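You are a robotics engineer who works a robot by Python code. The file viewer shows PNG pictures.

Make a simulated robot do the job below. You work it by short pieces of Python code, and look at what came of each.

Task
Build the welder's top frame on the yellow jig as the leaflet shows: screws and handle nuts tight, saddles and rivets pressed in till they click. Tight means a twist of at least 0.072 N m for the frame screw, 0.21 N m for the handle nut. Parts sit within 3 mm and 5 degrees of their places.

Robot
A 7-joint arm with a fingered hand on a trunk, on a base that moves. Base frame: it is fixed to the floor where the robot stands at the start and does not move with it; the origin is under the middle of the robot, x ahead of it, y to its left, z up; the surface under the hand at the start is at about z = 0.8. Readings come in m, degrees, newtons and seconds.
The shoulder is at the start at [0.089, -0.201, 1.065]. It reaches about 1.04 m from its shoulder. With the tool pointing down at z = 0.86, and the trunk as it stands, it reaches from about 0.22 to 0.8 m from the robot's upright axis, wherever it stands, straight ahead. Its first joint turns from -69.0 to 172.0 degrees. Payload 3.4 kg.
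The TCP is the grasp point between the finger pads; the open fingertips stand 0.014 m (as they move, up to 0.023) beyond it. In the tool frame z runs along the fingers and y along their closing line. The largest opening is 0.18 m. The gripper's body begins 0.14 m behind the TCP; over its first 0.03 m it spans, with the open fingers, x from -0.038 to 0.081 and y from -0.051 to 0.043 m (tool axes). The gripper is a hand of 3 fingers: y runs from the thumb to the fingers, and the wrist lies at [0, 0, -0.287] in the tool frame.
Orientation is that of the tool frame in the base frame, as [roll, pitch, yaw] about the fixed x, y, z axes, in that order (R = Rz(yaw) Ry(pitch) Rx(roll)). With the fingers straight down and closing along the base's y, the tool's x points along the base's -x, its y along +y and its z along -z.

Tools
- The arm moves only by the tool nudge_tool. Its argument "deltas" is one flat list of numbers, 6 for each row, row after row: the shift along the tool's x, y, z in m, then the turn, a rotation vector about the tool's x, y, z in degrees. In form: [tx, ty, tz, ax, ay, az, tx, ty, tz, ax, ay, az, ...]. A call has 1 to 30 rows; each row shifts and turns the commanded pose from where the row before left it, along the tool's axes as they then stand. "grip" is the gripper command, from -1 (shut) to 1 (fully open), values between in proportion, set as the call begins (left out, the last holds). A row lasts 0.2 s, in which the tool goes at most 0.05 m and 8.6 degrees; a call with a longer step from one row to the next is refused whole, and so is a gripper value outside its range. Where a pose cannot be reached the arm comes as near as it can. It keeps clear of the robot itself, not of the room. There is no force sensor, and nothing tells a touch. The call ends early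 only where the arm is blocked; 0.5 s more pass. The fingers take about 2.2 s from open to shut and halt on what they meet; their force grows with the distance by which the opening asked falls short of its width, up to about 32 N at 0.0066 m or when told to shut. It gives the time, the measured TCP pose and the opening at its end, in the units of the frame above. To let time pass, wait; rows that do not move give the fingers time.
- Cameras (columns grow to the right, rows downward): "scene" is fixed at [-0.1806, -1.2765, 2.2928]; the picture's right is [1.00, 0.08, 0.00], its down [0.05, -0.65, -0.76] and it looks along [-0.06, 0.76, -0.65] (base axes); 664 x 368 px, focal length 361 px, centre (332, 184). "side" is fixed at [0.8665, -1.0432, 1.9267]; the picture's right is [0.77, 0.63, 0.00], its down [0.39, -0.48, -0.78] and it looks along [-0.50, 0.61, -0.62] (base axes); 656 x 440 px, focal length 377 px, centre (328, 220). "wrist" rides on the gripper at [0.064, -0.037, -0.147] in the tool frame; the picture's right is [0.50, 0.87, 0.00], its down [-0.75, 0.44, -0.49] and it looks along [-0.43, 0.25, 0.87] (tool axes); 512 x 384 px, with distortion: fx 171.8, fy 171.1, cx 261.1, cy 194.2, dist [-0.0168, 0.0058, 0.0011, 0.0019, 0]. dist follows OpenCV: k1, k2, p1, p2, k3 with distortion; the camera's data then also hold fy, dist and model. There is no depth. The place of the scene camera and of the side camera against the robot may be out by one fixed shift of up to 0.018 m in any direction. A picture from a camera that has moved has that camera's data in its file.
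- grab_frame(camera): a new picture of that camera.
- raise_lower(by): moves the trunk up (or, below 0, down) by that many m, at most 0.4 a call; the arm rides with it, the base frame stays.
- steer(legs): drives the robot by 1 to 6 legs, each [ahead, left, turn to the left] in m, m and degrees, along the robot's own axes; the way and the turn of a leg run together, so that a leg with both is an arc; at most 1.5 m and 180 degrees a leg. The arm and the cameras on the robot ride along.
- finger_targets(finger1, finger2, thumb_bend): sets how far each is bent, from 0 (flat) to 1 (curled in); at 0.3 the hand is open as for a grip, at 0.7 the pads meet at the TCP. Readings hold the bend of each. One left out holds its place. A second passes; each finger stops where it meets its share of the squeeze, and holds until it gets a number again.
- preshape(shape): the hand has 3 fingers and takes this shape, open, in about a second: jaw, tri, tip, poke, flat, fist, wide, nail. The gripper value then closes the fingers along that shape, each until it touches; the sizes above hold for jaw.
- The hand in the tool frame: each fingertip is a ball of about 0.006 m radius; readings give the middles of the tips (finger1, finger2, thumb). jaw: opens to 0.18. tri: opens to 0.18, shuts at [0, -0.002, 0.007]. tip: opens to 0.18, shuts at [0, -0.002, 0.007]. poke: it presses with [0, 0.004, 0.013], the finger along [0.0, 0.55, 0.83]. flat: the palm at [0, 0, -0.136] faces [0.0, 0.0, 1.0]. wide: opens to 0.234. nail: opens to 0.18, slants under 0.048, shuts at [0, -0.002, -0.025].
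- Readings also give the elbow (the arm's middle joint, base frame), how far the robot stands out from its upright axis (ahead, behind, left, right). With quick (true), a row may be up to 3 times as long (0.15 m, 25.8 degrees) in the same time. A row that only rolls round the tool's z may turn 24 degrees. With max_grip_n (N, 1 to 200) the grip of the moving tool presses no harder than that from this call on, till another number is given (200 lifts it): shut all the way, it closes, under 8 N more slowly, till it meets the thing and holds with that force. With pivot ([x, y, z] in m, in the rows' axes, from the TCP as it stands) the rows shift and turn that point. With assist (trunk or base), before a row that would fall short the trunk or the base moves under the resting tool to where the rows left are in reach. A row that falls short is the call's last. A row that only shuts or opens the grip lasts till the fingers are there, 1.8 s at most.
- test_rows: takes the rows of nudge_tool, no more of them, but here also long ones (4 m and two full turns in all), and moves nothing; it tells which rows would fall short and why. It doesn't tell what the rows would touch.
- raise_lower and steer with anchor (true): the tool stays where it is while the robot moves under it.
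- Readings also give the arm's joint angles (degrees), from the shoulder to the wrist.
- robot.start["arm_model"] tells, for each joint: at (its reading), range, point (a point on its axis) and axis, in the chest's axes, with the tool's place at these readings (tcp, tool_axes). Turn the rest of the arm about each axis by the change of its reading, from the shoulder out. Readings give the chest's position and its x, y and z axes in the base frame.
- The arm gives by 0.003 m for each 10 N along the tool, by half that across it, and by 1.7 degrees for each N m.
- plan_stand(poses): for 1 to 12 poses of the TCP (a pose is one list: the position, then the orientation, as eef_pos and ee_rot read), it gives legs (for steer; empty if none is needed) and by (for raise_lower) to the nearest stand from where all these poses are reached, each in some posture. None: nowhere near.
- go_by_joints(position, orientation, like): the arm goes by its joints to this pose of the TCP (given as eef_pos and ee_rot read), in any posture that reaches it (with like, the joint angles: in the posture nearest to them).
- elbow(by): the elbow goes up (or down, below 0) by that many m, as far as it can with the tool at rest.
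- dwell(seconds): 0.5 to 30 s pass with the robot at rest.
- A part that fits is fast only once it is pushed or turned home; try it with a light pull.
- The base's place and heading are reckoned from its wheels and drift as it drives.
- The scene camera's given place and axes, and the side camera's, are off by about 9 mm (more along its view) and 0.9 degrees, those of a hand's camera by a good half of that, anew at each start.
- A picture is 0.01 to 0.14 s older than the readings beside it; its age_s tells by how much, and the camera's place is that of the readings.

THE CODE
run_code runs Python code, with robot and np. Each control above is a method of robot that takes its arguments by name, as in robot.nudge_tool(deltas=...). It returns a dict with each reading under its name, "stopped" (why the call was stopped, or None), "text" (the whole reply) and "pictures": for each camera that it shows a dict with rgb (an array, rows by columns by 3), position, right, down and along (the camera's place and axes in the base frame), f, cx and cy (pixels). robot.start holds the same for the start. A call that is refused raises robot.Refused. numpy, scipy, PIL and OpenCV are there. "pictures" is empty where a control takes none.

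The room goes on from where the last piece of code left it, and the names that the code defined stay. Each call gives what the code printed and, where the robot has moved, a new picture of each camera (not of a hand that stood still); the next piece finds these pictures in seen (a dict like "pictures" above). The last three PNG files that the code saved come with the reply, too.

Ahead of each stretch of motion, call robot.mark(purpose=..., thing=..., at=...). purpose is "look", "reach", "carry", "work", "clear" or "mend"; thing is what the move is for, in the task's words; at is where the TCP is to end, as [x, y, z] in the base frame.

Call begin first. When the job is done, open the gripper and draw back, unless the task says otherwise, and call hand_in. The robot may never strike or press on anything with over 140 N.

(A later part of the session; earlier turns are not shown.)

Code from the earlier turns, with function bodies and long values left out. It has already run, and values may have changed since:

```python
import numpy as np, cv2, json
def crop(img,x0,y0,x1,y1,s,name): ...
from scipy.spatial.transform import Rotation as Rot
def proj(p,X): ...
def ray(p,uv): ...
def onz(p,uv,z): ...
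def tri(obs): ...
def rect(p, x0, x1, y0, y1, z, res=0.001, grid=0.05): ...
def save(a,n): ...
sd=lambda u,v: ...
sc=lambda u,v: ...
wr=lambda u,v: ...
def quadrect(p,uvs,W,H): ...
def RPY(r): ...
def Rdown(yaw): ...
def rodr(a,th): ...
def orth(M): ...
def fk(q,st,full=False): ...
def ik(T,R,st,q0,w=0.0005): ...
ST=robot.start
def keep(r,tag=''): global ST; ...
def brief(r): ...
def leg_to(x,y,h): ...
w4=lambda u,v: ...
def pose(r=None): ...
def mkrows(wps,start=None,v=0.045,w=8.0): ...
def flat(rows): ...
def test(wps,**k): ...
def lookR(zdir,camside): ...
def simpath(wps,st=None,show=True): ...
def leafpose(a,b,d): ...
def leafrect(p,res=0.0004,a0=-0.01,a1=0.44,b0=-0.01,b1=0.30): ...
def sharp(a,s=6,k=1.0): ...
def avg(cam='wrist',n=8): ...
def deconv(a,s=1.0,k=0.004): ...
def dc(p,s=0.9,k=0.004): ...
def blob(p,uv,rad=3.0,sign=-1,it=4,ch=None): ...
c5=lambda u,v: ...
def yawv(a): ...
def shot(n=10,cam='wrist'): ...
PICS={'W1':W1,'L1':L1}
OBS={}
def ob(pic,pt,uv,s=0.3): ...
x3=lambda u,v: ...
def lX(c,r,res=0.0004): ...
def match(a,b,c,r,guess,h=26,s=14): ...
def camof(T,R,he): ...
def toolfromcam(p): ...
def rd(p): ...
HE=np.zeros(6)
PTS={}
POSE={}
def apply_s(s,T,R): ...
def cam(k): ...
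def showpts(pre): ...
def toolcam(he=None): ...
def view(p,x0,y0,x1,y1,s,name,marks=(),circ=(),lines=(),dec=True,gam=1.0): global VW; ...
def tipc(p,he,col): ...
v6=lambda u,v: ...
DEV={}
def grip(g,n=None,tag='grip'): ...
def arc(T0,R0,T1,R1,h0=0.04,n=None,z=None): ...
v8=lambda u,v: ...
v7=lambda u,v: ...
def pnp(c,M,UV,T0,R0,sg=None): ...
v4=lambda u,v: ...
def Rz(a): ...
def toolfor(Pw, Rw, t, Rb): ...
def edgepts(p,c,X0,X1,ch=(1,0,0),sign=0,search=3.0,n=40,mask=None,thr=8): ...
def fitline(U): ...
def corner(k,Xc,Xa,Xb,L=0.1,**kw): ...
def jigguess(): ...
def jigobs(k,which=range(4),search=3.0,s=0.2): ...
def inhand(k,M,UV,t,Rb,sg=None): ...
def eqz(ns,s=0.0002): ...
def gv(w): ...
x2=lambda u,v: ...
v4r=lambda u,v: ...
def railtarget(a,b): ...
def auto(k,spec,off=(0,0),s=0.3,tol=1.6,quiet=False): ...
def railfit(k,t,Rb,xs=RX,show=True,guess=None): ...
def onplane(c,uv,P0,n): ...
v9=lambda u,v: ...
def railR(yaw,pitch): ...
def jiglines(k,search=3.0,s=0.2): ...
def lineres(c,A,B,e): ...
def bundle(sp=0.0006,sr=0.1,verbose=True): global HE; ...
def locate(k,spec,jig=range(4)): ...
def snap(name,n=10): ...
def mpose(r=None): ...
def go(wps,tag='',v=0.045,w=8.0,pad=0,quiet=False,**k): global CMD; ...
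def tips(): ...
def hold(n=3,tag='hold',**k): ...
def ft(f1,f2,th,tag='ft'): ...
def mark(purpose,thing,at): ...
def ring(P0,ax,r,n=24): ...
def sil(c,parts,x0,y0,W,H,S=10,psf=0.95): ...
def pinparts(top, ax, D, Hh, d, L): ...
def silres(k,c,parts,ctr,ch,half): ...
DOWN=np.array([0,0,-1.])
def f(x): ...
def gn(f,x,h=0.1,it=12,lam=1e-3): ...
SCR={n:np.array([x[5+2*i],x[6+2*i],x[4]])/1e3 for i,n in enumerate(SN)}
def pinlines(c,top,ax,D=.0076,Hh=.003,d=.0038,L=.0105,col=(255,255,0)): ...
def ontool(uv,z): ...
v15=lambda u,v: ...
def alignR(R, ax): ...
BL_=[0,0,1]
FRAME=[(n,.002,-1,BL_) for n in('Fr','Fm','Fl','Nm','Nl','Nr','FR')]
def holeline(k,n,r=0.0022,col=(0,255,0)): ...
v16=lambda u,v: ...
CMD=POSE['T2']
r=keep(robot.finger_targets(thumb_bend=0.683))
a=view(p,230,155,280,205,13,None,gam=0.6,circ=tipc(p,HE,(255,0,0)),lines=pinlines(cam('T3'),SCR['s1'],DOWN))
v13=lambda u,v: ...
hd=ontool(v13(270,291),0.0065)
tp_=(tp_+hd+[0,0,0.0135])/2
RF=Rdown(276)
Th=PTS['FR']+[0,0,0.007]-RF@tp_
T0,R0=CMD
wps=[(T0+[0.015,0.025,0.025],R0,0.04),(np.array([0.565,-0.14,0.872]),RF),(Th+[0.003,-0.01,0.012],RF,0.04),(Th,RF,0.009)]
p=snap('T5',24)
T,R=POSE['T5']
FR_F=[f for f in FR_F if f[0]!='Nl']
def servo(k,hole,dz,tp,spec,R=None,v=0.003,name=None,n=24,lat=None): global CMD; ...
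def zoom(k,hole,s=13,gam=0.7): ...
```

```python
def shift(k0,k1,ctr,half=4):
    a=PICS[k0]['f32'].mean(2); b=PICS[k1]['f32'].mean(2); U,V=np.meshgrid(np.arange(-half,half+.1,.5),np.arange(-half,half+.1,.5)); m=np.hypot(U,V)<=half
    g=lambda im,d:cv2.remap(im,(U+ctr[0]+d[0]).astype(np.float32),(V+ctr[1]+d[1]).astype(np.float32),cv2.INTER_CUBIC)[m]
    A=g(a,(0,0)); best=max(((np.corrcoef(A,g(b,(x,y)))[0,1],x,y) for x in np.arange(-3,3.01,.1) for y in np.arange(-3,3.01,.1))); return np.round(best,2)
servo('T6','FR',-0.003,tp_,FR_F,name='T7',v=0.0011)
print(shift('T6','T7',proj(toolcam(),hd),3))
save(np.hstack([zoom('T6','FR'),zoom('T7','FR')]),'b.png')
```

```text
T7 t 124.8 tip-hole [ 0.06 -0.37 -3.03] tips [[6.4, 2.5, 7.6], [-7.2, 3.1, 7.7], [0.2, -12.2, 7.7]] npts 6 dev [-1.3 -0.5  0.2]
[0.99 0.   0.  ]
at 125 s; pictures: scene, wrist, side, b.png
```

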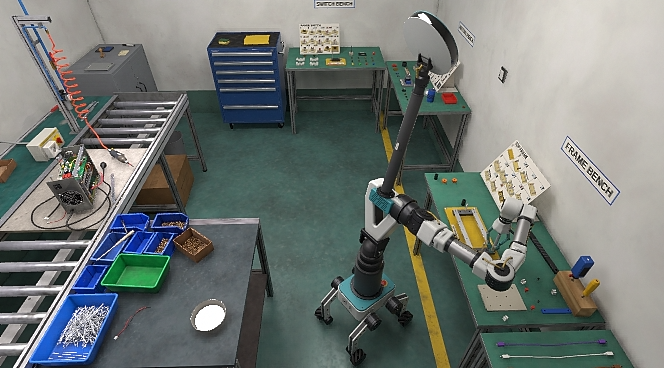

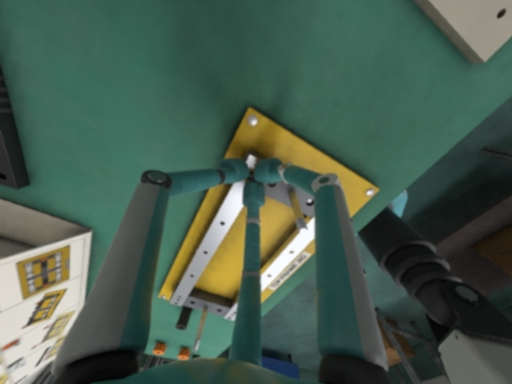

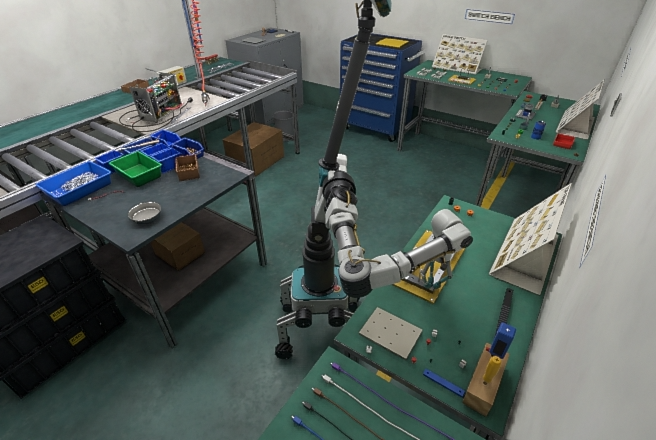

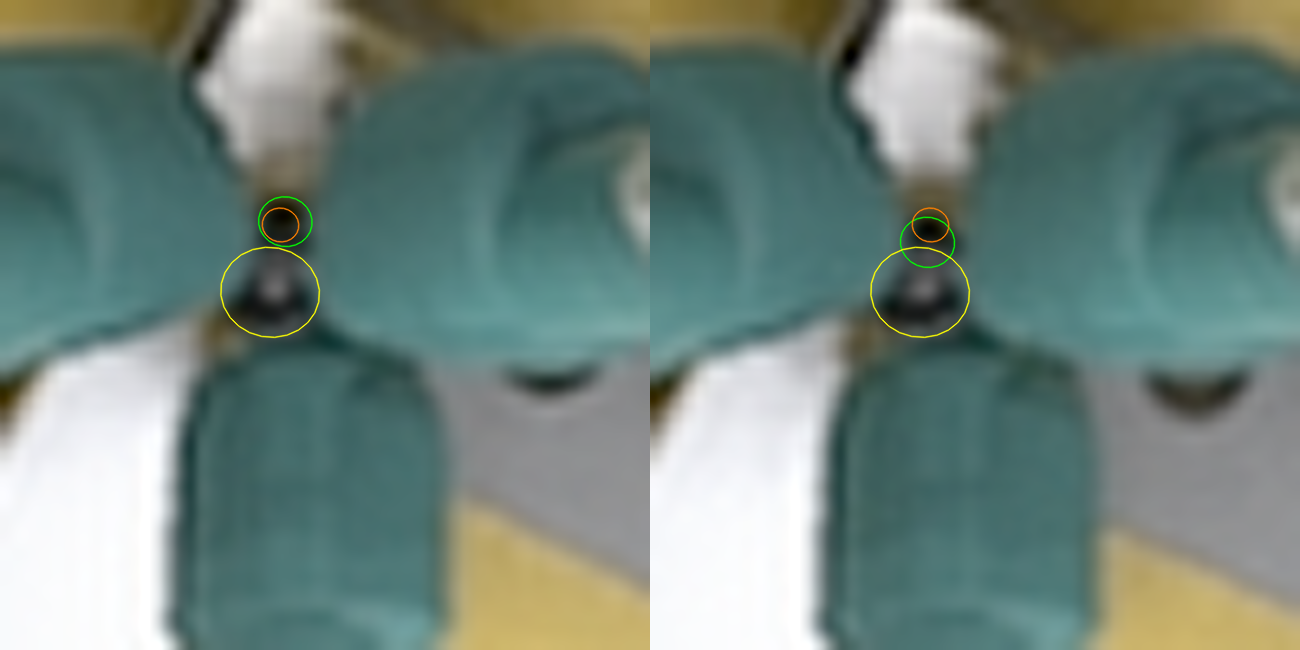

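```python
view(PICS['T7'],0,0,512,384,2,'a.png')
save(zoom('T7','FR'),'b.png')
p=avg('side',8); crop(p['rgb'],150,100,560,400,2.5,'c.png')
print(ST['text'])
```

```text
time: 124.8
eef_pos: [0.5527, -0.0529, 0.8474]
ee_rot: [179.7, 0.1, -84.1]
gripper_width: 0.0017
shape: fingers
bend: [0.7, 0.69, 0.68]
fingertips: [[0.0064, 0.0025, 0.0076], [-0.0072, 0.0031, 0.0077], [0.0002, -0.0122, 0.0077]]
joint angles: [82.2, 91.0, -57.6, 112.9, -85.3, 100.2, 58.5]
elbow: [0.4262, -0.3803, 1.0748]
joints allow a turn about the tool's z of: [110.0, -230.0]
trunk travel left (down, up): [-0.175, 0.367]
robot x, y, heading: [-0.0471, -0.0225, 42.2]
stands out: [0.499, 0.285, 0.254, 0.66]
chest position: [0.0077, 0.023, 1.069]
chest axes: [[0.7222, 0.6511, -0.2334], [-0.6685, 0.7437, 0.0061], [0.1775, 0.1516, 0.9724]]
at 125 s; pictures: a.png, b.png, c.png
```

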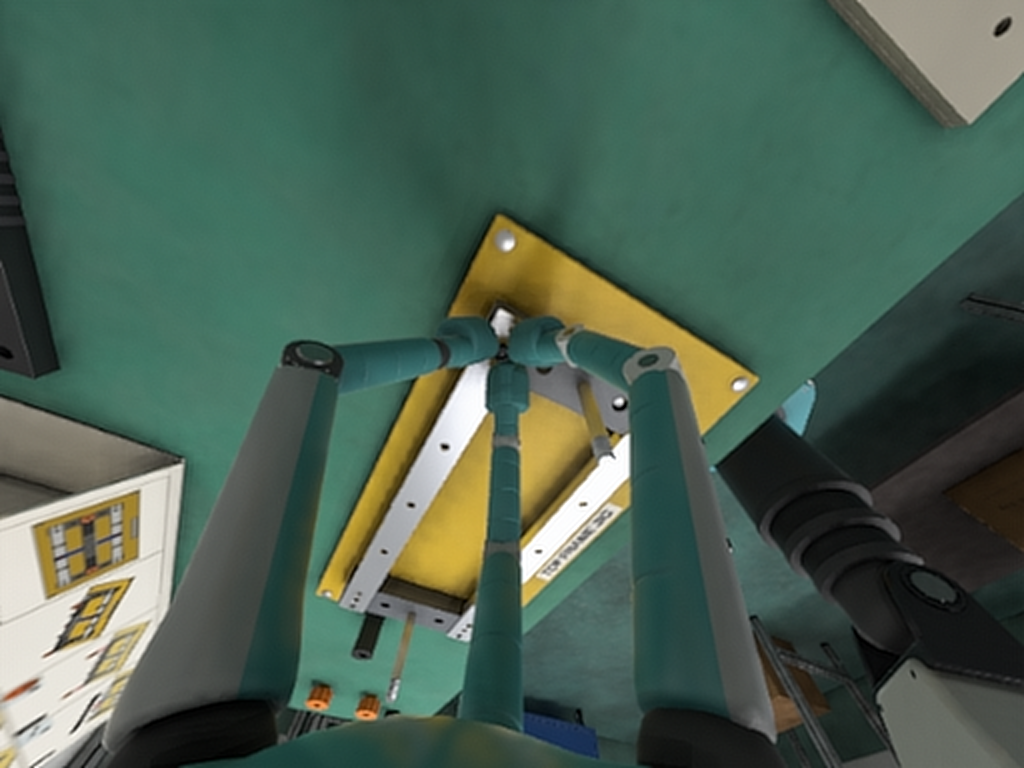

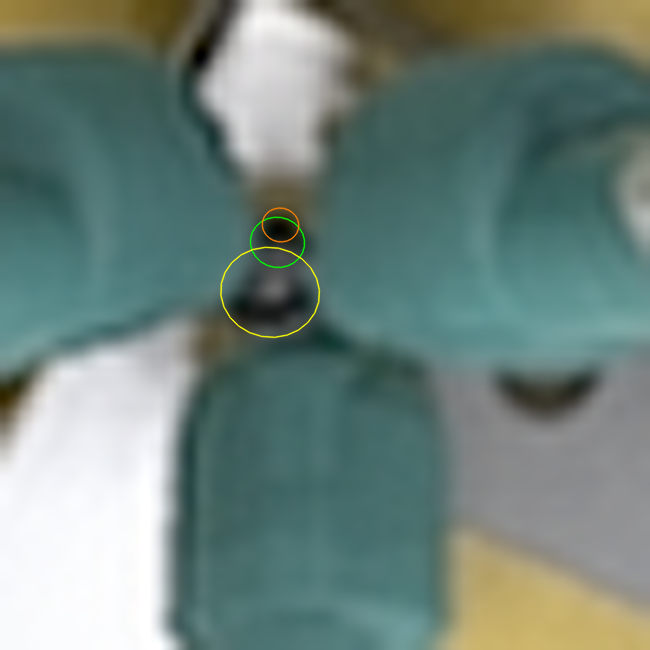

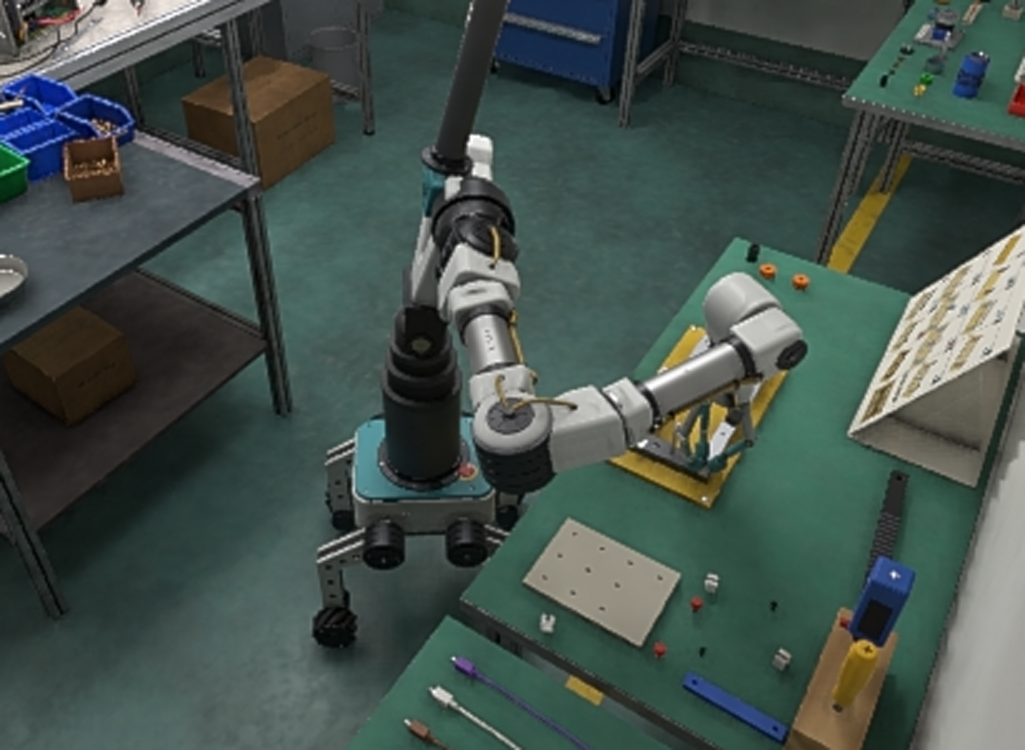

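```python
mark('carry','frame screw',PTS['FR']+[0,0,0.015])
servo('T7','FR',-0.005,tp_,FR_F[:5]+FR_F[5:],name='T8')
print(shift('T7','T8',proj(toolcam(),hd),3))
save(np.hstack([zoom('T7','FR',s=10),zoom('T8','FR',s=10)]),'a.png')
```

```text
T8 t 125.3 tip-hole [ 0.23  0.36 -5.38] tips [[6.4, 2.5, 7.6], [-7.2, 3.1, 7.7], [0.2, -12.2, 7.7]] npts 5 dev [-0.2 -0.1  0.6]
[ 0.98 -0.1   0.  ]
at 125 s; pictures: scene, wrist, side, a.png
```

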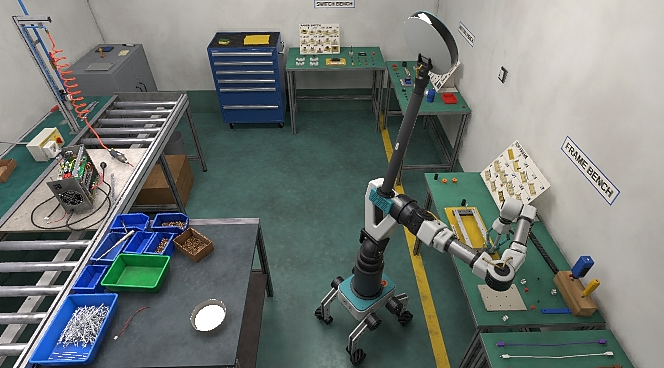

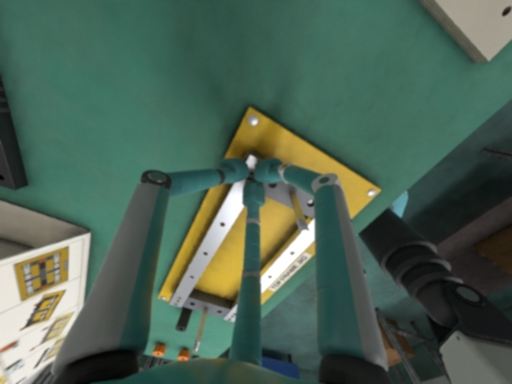

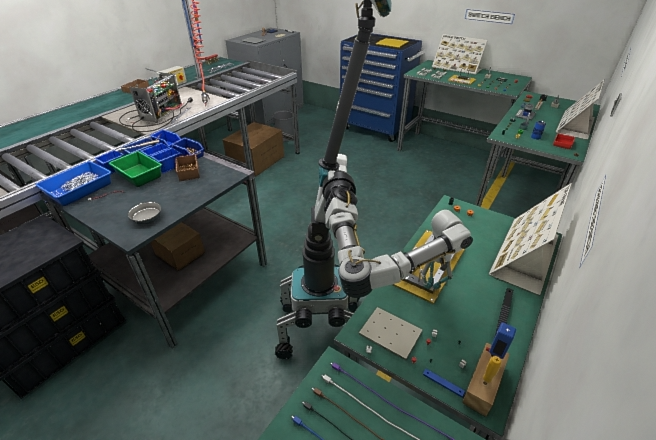

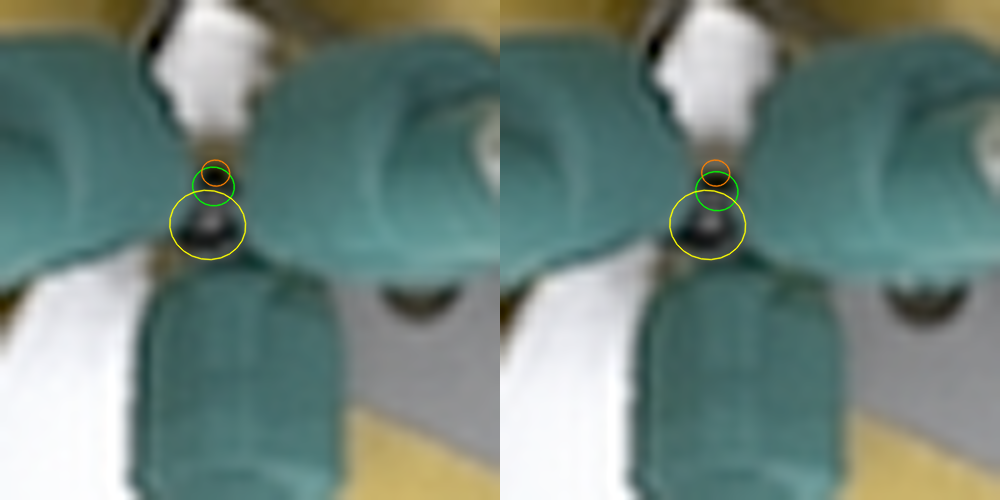

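```python
CMD=POSE['T8']
mark('clear','frame screw',CMD[0]+[0,0,0.06])
ft(0.66,0.66,0.645)
p=snap('T9',24)
save(np.hstack([view(PICS['T8'],225,150,285,210,8,None,gam=.7),view(PICS['T9'],225,150,285,210,8,None,gam=.7)]),'a.png')
```

```text
t 126.7 None w 0.016 bend [0.66, 0.66, 0.64] tips [[12.7, 7.7, 7.2], [-13.2, 8.1, 7.3], [0.6, -20.3, 7.6]] err [ 0.4  0.8 -1.6]
at 127 s; pictures: scene, wrist, side, a.png
```

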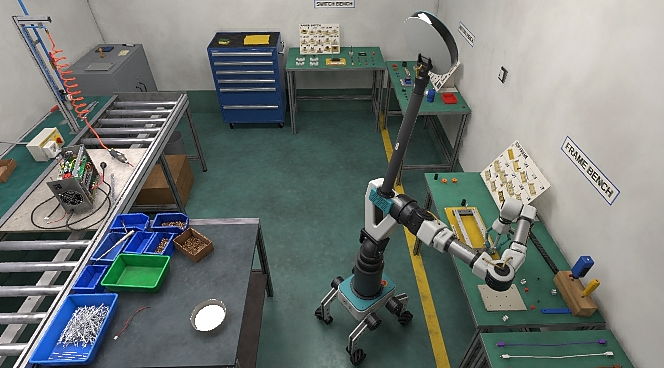

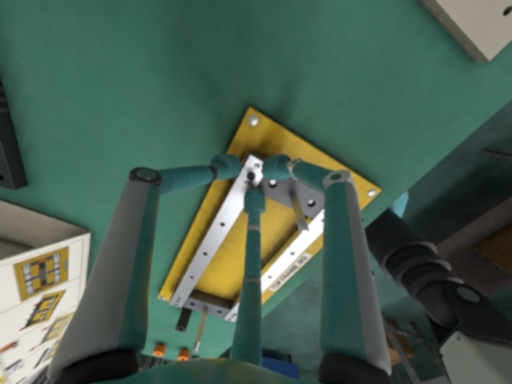

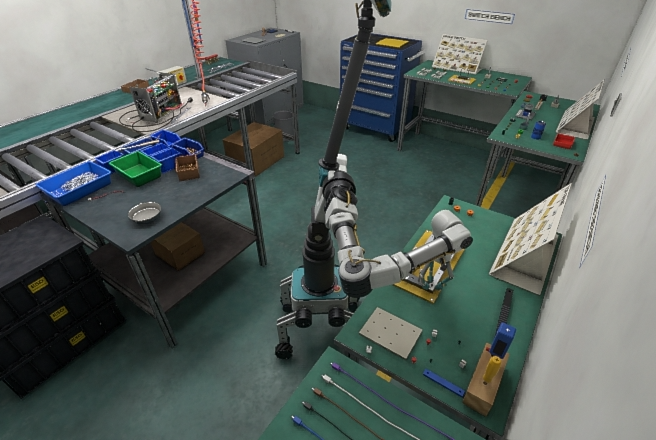

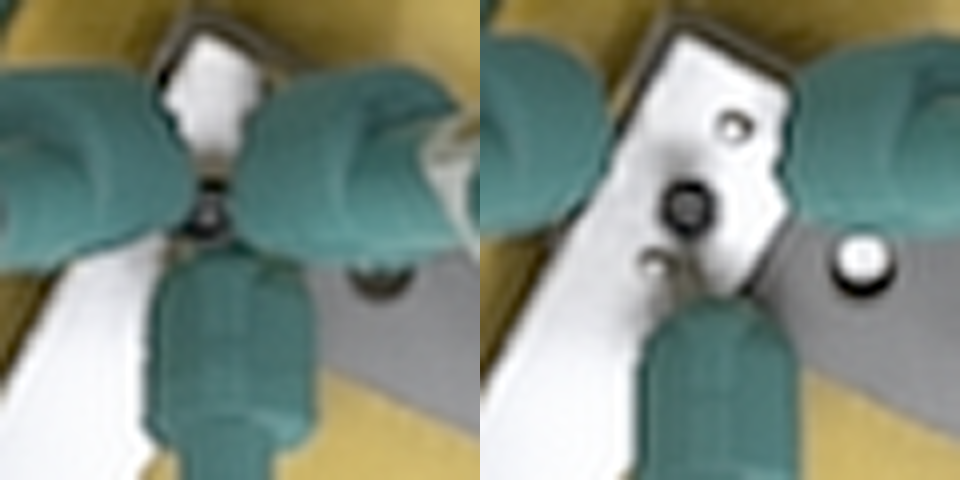

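```python
auto('T9',FR_F[:5]+FR_F[5:],quiet=True); jiglines('T9'); bundle(verbose=['T9'])
c=cam('T9'); u=blob(PICS['T9'],(250.6,175.6),5.5,-1); print(u)
for z in (0.832,0.834,0.836,0.838,0.840): print(z,np.round((onz(c,u,z)-PTS['FR'])*1e3,2))
for nm,uv in (('d1',VW(732-480,126)),('d2',VW(654-480,262))):
    print(nm,uv,np.round((onz(c,uv,0.8335)-PTS['FR'])*1e3,1))
view(PICS['T9'],60,130,420,384,2.8,'a.png',gam=.8)
view(PICS['S11'],0,0,512,384,2,'b.png',gam=.8)
```

```text
HE [ 1.34  9.4  -4.86] [ 0.218 -0.305  0.056] cost 134.7 1113 ('B', [-0.1, 6.7, 0.0], [0.01, -0.0, 0.11])
T9 n 5 rms 0.09 d [-0.2 -0.1  0.6] [0.05 0.04 0.04] sd [0.2 0.2 0.3] [] lines [[-0.1, 0.0], [0.1, -0.0], [-0.0, 0.0]]
[250.3502  176.35742]
0.832 [-0.57  2.29  1.75]
0.834 [-0.18  1.51  3.75]
0.836 [0.22 0.72 5.75]
0.838 [ 0.62 -0.07  7.75]
0.84 [ 1.02 -0.86  9.75]
d1 [256.0625 165.3125] [  1.8 -11.5   3.3]
d2 [246.3125 182.3125] [-0.7  9.8  3.3]
at 127 s; pictures: a.png, b.png
```

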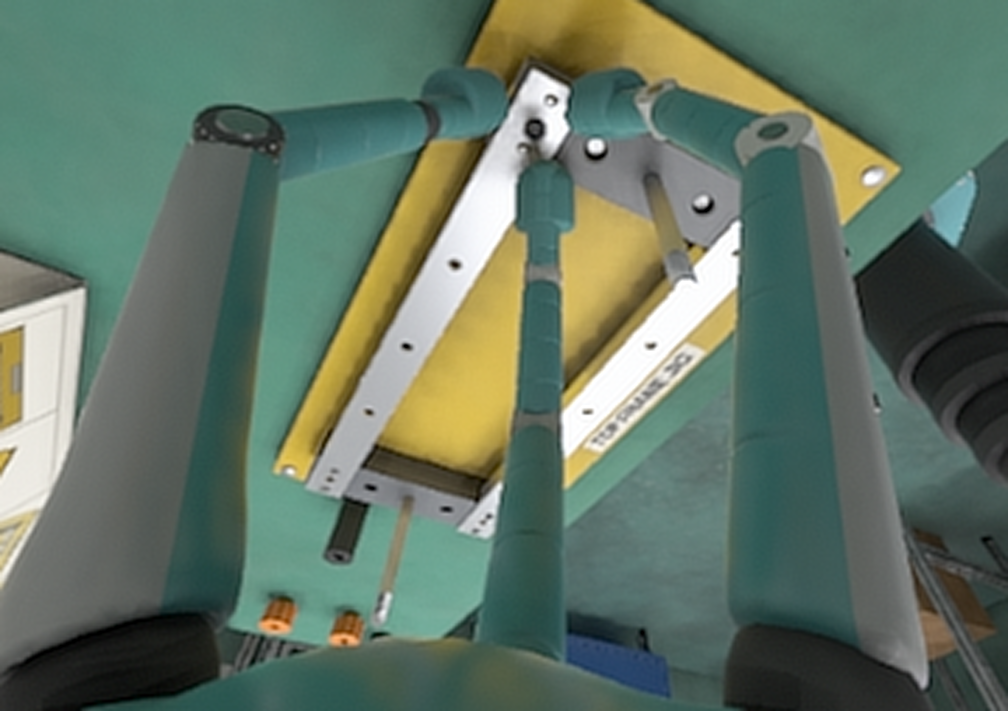

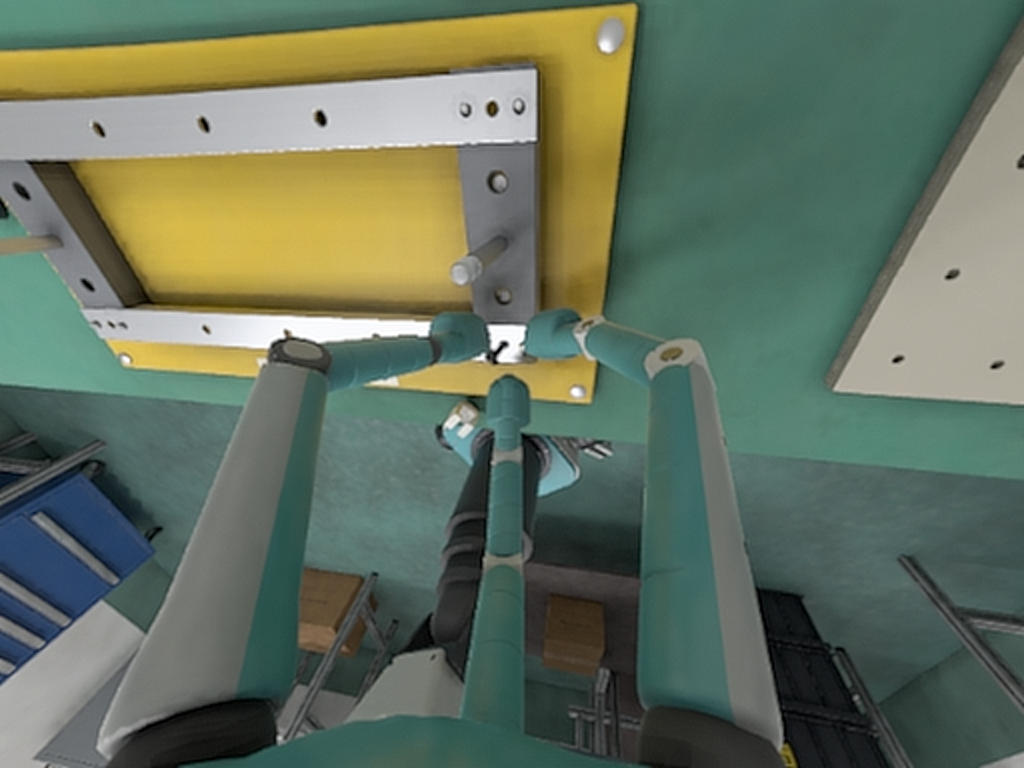

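```python
tc=toolcam()
f=lambda u,v:np.array([60+(u+.5)/2.8-.5,130+(v+.5)/2.8-.5])
for nm,uv,off in (('thPIP',f(238,130),.008),('thDIP',f(432,118),.005),('thpad',f(465,105),.006),('thbase',f(130,650),.012)):
    print(nm,np.round(onplane(tc,uv,np.array([off,0,0]),np.array([1.,0,0]))*1e3,1))
n1=np.array([.5,-.866,0])
for nm,uv,off in (('f1PIP',f(773,133),.008),('f1DIP',f(652,95),.005),('f1base',f(830,650),.012)):
    P=onplane(tc,uv,n1*off,n1); print(nm,np.round(P*1e3,1),'r',round(P@np.array([.866,.5,0])*1e3,1))
c=cam('S11'); print(POSE.get('S11'))
view(PICS['S11'],225,150,285,200,14,'a.png',gam=.8,lines=holeline('S11','NR'))
view(PICS['S10'],225,150,285,200,14,'b.png',gam=.8,lines=holeline('S10','NR'))
```

```text
thPIP [  8.  -60.9 -74.6]
thDIP [  5.  -34.8 -30. ]
thpad [  6.  -28.6 -14. ]
thbase [  12.   -31.5 -139. ]
f1PIP [ 53.7  21.8 -72.4] r 57.4
f1DIP [ 38.   16.2 -20.8] r 41.0
f1base [  37.7    7.9 -139.5] r 36.6
(array([ 0.45526601, -0.06442164,  0.85651833]), array([[ 0.90849429, -0.41364275, -0.05947942],
       [-0.40155644, -0.90349424,  0.14983521],
       [-0.11571756, -0.11224009, -0.98692026]]))
at 127 s; pictures: a.png, b.png
```

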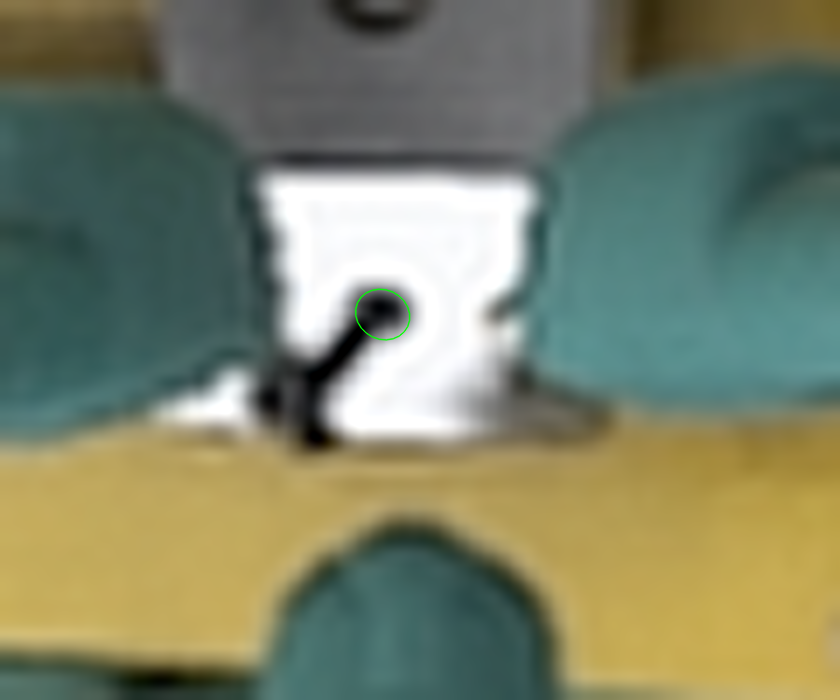

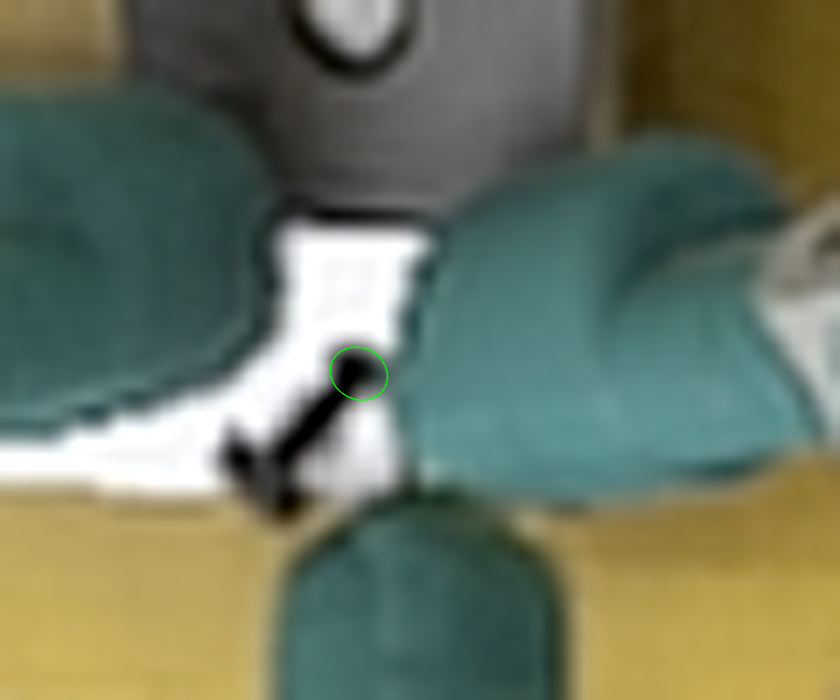

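```python
H=PTS['NR']
for k,uv in (('S11',(225+295/14,150+405/14)),('S10',(225+258/14,150+478/14))):
    P=onz(cam(k),np.array(uv)-.5,H[2]+0.0042)-H; print(k,np.round(P*1e3,1),np.degrees(np.arctan2(P[1],P[0])))
def Rtilt(phi,t):
    u=np.array([np.cos(np.radians(phi)),np.sin(np.radians(phi)),0]); 
    return Rot.from_rotvec(np.cross([0,0,1],u)*np.radians(t)).as_matrix()@Rdown(phi-90),u
R1,u=Rtilt(143,10); print(np.round(R1,2))
CMD=POSE['T9']
Tf=H+[0,0,0.0105]-R1@np.array([0,-0.0032,0.0075]); print(Tf, np.round((Tf+R1@np.array([0,-0.026,0.0076])-H)*1e3,1))
T0,R0=CMD
wps=[(T0+[0,0,0.02],R0,0.01),(T0+[0,0,0.075],R0,0.03),(np.r_[(T0[:2]+Tf[:2])/2,0.925],Rdown(345)),(np.r_[Tf[:2]+u[:2]*0.012,0.92],R1),(Tf-R1[:,2]*0.025,R1,0.025)]
test(wps+[(Tf,R1)]); o=simpath(wps+[(Tf,R1)])
```

```text
S11 [-7.   5.8  4.2] 140.4551328026382
S10 [-7.9  6.4  4.2] 140.9825806558291
[[ 0.6   0.79  0.14]
 [ 0.8  -0.59 -0.1 ]
 [ 0.    0.17 -0.98]]
[ 0.45350417 -0.05917388  0.84857924] [-17.9  13.5   6.4]
25 rows: every row is in reach
fingertips at the last pose, as now bent (base frame): [[0.469, -0.061, 0.843], [0.452, -0.082, 0.843], [0.439, -0.055, 0.837]]
[ 82  90 -57 111 -85 101  58] 0.0
[ 88  87 -52 110 -82 112  49] 0.0
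[ 88  88 -52 113 -81 112  23] 0.0
[ 89  89 -51 117 -79 111  -3] 0.0
[ 89  87 -51 122 -80 115 -25] 0.0
[115  86 -75 129 -79 115 -46] 0.0
[111  91 -83 135 -89 106 -58] 0.0
[111  91 -83 135 -89 106 -58] 0.0
at 127 s; pictures: scene, wrist, side
```

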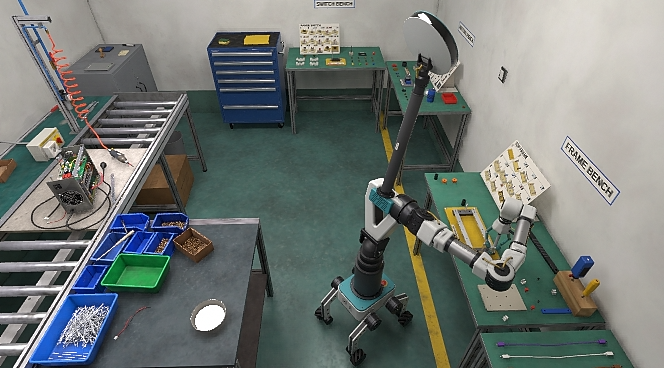

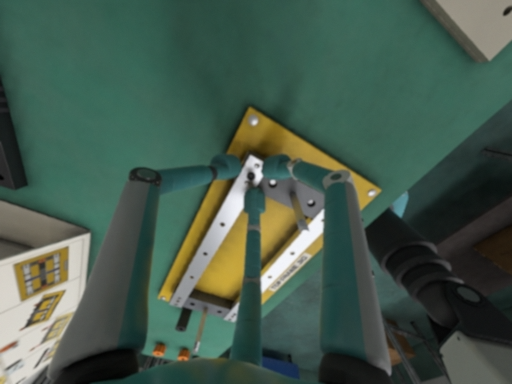

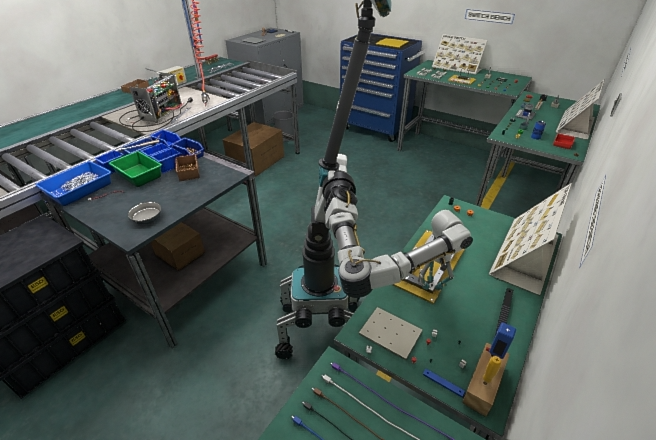

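```python
R1,u=Rtilt(141,10); H=PTS['NR']
Tf=H+[0,0,0.0105]-R1@np.array([0,-0.0032,0.0075])
CMD=POSE['T9']; T0,R0=CMD
mark('clear','frame screw',T0+[0,0,0.075])
go([(T0+[0,0,0.016],R0,0.008),(T0+[0,0,0.075],R0,0.03)],'lift')
mark('mend','frame screw',Tf-R1[:,2]*0.02)
go([(np.r_[(T0[:2]+Tf[:2])/2,0.925],Rdown(345)),(np.r_[Tf[:2]+u[:2]*0.012,0.92],R1),(Tf-R1[:,2]*0.02,R1,0.02)],'overNR')
p=snap('U0',24); print(ST['elbow'])
locate('U0',FRAME[:6])
view(p,0,0,512,384,2,'a.png',gam=.8); view(p,220,145,290,205,12,'b.png',gam=.8,lines=holeline('U0','NR'))
```

```text
t 128.2 pos [553.6 -47.4 919.5] w 0.016 q [ 87  87 -50 110 -83 113  60] err [ 1.3 -1.4  0.1] [-0.26 -0.11 -0.03]
t 133.0 pos [450.5 -57.8 867. ] w 0.016 q [104  89 -73 135 -86 109 -54] err [-0.2 -0.8 -1.3] [-0.43 -0.55  0.01]
[0.4325, -0.3753, 1.0812]
Fr [ 0.3 -0.1] ; Nr [ 0.3 -0.2] ; 
JcLf-JcRf:27 JcRf-JcRn:34 JcRn-JcLn:26 
HE [ 1.32  9.37 -4.87] [ 0.221 -0.304  0.058] cost 136.6 1123 ('B', [-0.1, 6.6, 0.0], [0.02, -0.01, 0.11])
U0 n 2 rms 0.05 d [-0.3 -0.1  0.2] [ 0.02 -0.02  0.05] sd [0.3 0.3 0.3] [] lines [[-0.0, -0.1], [0.2, -0.1], [-0.2, 0.1]]
at 133 s; pictures: scene, wrist, side, a.png, b.png
```

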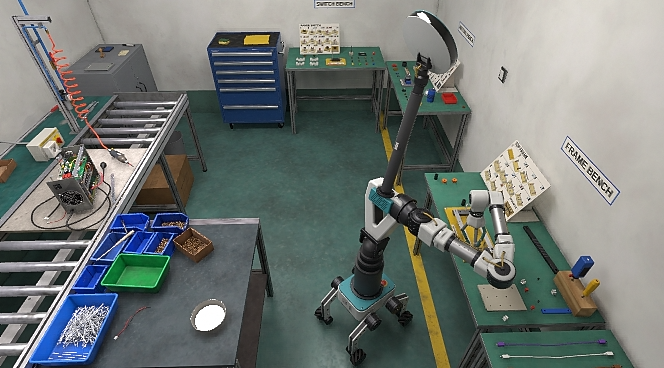

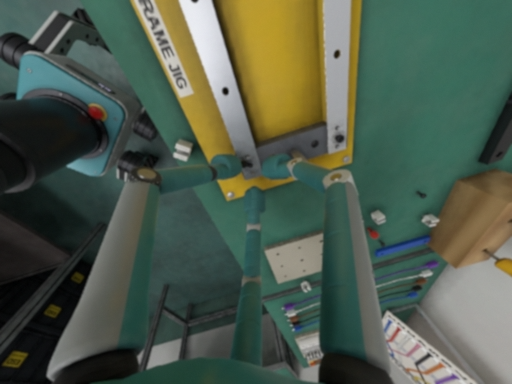

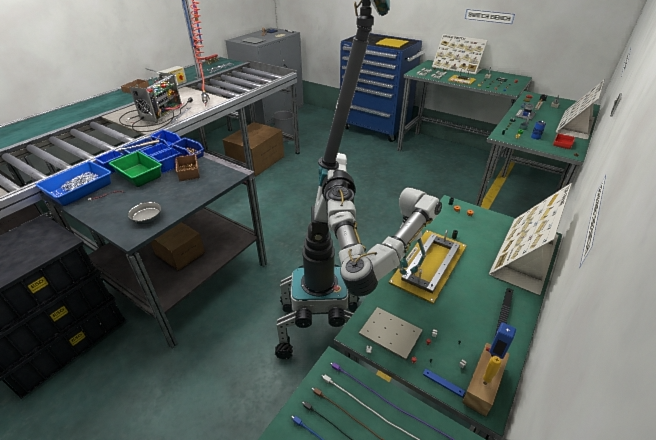

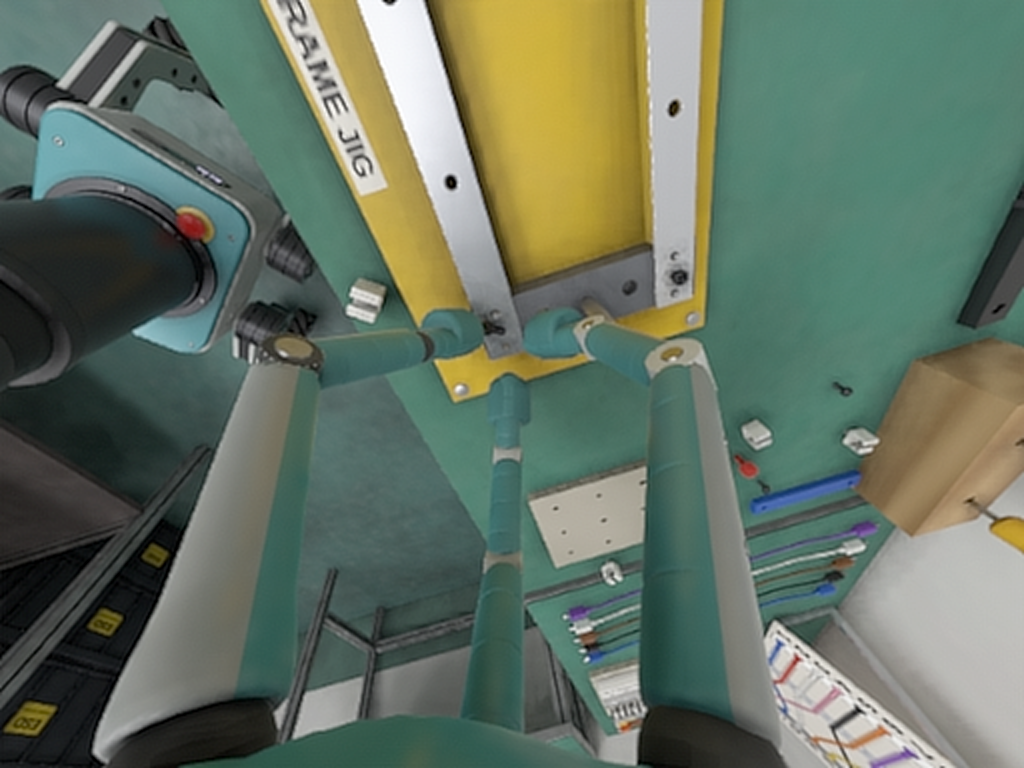

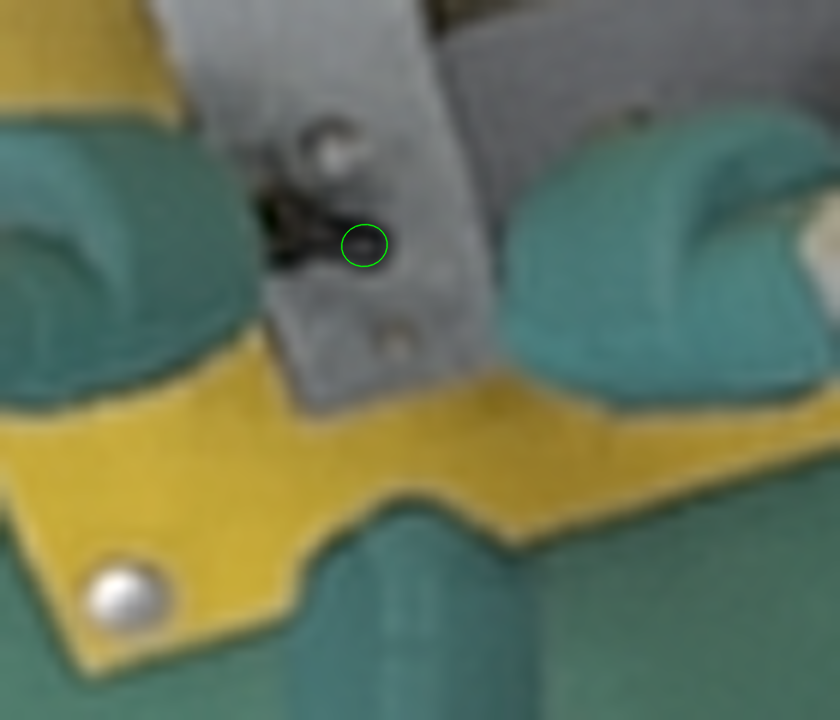

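```python
def fline(T,R,b,az):
    r0=15.0-(b-0.66)*224.5; a=np.radians(az); e=np.array([np.cos(a),np.sin(a),0])
    K=np.array([[r0,7.3],[r0+21,-25],[59+(r0-17)*0.5,-73],[37,-139]])*1e-3
    P=[e*r+[0,0,z] for r,z in K]; Q=np.vstack([np.linspace(P[i],P[i+1],25) for i in range(3)])
    return Q@R.T+T
def studclear(T,R,bs=(0.66,0.66,0.62)):
    out=[]
    for n in ('Cstud','Dstud'):
        S=np.linspace(PTS[n],PTS[n]*[1,1,0]+[0,0,.828],40)
        out.append([round(np.linalg.norm(fline(T,R,b,az)[:,None]-S[None],axis=2).min()*1e3,1) for b,az in zip(bs,(30,150,270))])
    return out
print(studclear(Tf,R1),studclear(*POSE['U0']))
mark('mend','frame screw',Tf)
ft(0.66,0.66,0.615)
p=snap('U1',32); locate('U1',FRAME[:6])
view(p,230,150,265,180,24,'b.png',gam=.8,lines=holeline('U1','NR'))
```

```text
[[np.float64(20.5), np.float64(56.0), np.float64(67.7)], [np.float64(254.1), np.float64(295.9), np.float64(246.4)]] [[np.float64(25.8), np.float64(57.6), np.float64(70.1)], [np.float64(255.1), np.float64(294.5), np.float64(247.6)]]
t 133.8 None w 0.0216 bend [0.66, 0.66, 0.61] tips [[13.6, 8.2, 7.6], [-13.3, 8.1, 7.7], [-0.4, -25.3, 6.6]] err [-0.4 -0.9 -1.1]
Fr [ 0.1 -0.2] ; Nr [ 0.3 -0.3] ; 
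JcLf-JcRf:28 JcRf-JcRn:33 JcRn-JcLn:23 
HE [ 1.29  9.35 -4.88] [ 0.223 -0.302  0.061] cost 138.2 1133 ('B', [-0.1, 6.6, 0.1], [0.02, -0.01, 0.12])
U1 n 2 rms 0.04 d [-0.2 -0.2  0.1] [ 0.03 -0.03  0.02] sd [0.3 0.3 0.3] [] lines [[-0.0, -0.1], [0.2, -0.1], [-0.2, 0.1]]
at 134 s; pictures: scene, wrist, side, b.png
```

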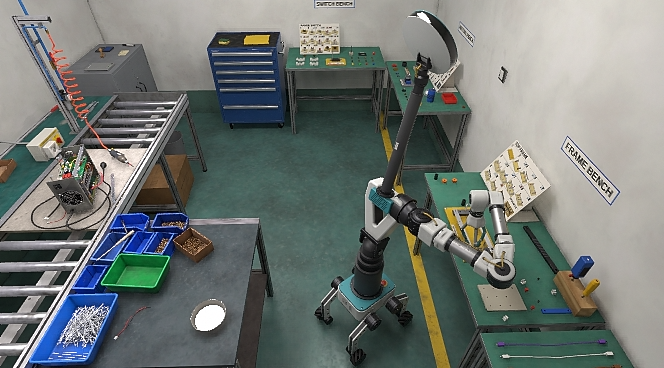

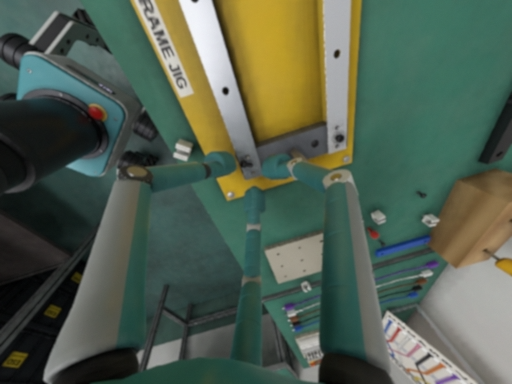

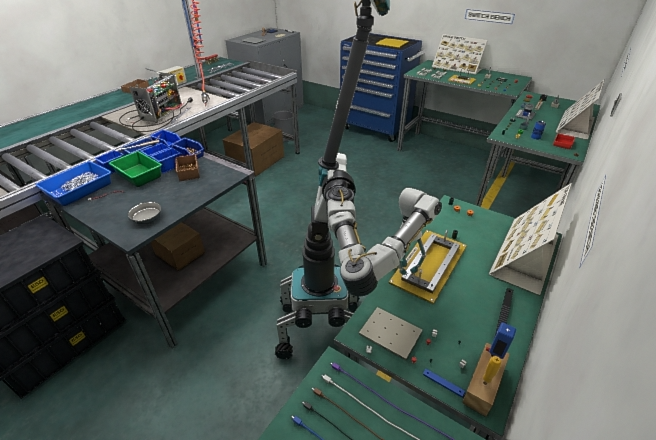

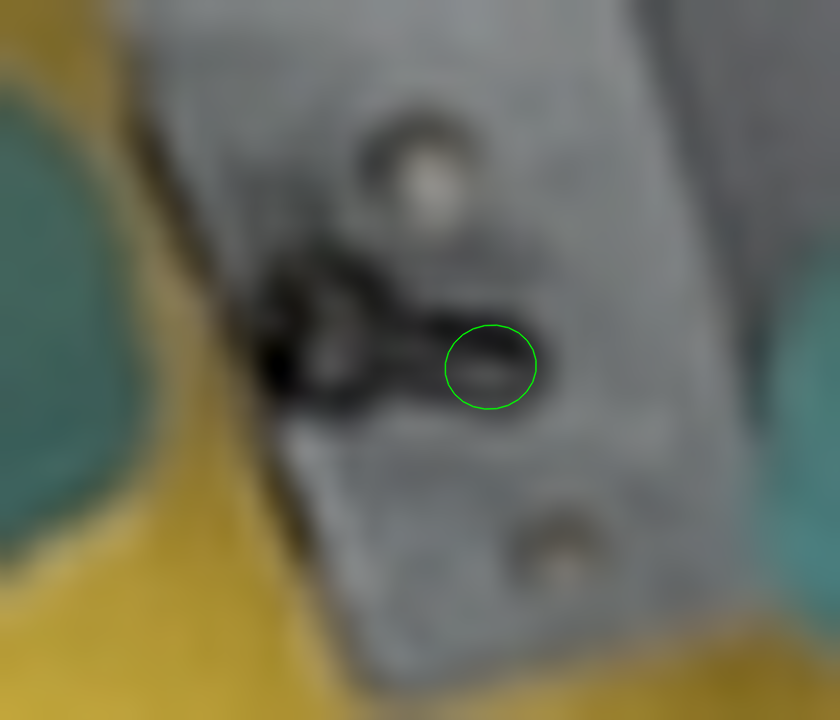

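```python
H=PTS['NR']
o=[(cam('S10'),np.array([225+258/14,150+478/14])-.5),(cam('U1'),VW(325,330))]
X,e=tri(o); print(np.round((X-H)*1e3,1),e)
def scr(s0,z0,az,el,L=0.0135):
    u=np.array([np.cos(np.radians(az)),np.sin(np.radians(az)),0]); a=u*np.cos(np.radians(el))+np.array([0,0,np.sin(np.radians(el))])
    tip=H+u*s0+[0,0,z0]; return tip+a*L,-a
def sline(k,top,ax):
    c=cam(k); L=[]
    for P in pinparts(top,ax,.0076,.003,.0036,.0105):
        uv=proj(c,P).astype(np.float32); h=cv2.convexHull(uv)[:,0]; L.append((np.vstack([h,h[:1]]),(255,255,0)))
    return L
top,ax=scr(-0.0015,0.0003,142,19)
a=view(PICS['U1'],232,150,262,180,16,None,gam=.8,lines=holeline('U1','NR')+sline('U1',top,ax))
b=view(PICS['S10'],232,163,262,193,16,None,gam=.8,lines=holeline('S10','NR')+sline('S10',top,ax))
save(np.hstack([a,b]),'a.png'); print(np.round((top-H)*1e3,1))
```

```text
[-7.2  6.1  5.5] [array([0., 0.]), array([ 0., -0.])]
[-8.9  6.9  4.7]
at 134 s; pictures: a.png
```

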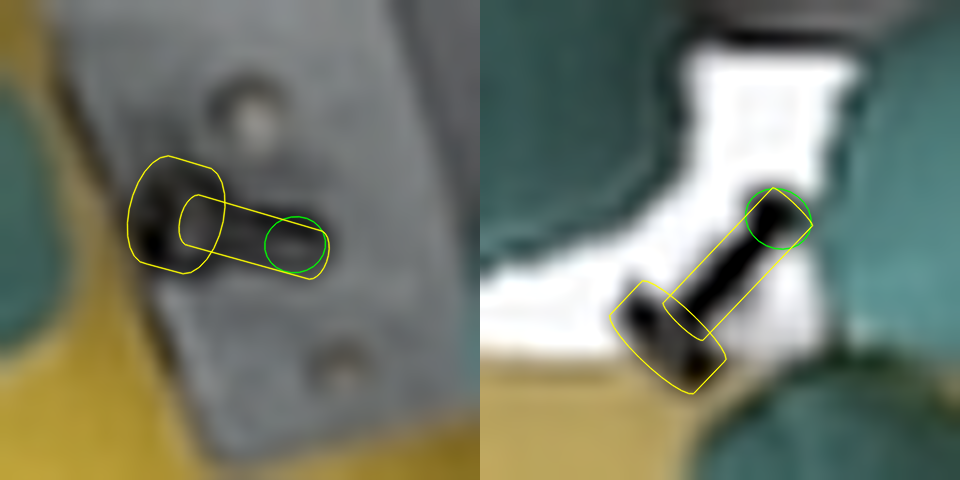

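```python
R1,u=Rtilt(141.5,10)
thc=np.array([0,-0.0204,0.0074])
Hc=H+u*0.0168+[0,0,0.0068]
Tf=Hc-R1@thc
ry=np.array([-np.sin(np.radians(6.1)),np.cos(np.radians(6.1)),0]); rx=np.array([ry[1],-ry[0],0])
for t in np.array(ST['fingertips']):
    P=Tf+R1@t-H; print(np.round([P@rx*1e3,P@ry*1e3,P[2]*1e3],1),[round(np.linalg.norm(P-(sg*0.011*ry+[0,0,0.002]))*1e3,1) for sg in (1,-1)])
SP=[FRAME[0],FRAME[5],FRAME[1],FRAME[3]]
mark('mend','frame screw',Tf)
servo('U1',Hc,0.001,thc,SP,R=R1,v=0.006,name='U2',lat=0.008)
def ushow(k,mod=None,s=16): return view(PICS[k],228,152,278,196,s,None,gam=.7,lines=holeline(k,'NR')+(sline(k,*mod) if mod else []))
save(ushow('U2',(top,ax)),'a.png')
```

```text
[17.7  1.7 11.6] [np.float64(22.1), np.float64(23.8)]
[ -1.3 -17.4  11.5] [np.float64(30.0), np.float64(11.5)]
[-15.8  15.    6.7] [np.float64(17.0), np.float64(30.8)]
U2 t 135.1 tip-hole [-0.25 -0.17  1.69] tips [[13.6, 8.2, 7.6], [-13.3, 8.1, 7.7], [-0.4, -25.3, 6.6]] npts 2 dev [-0.3 -0.1  0.3]
at 135 s; pictures: scene, wrist, side, a.png
```

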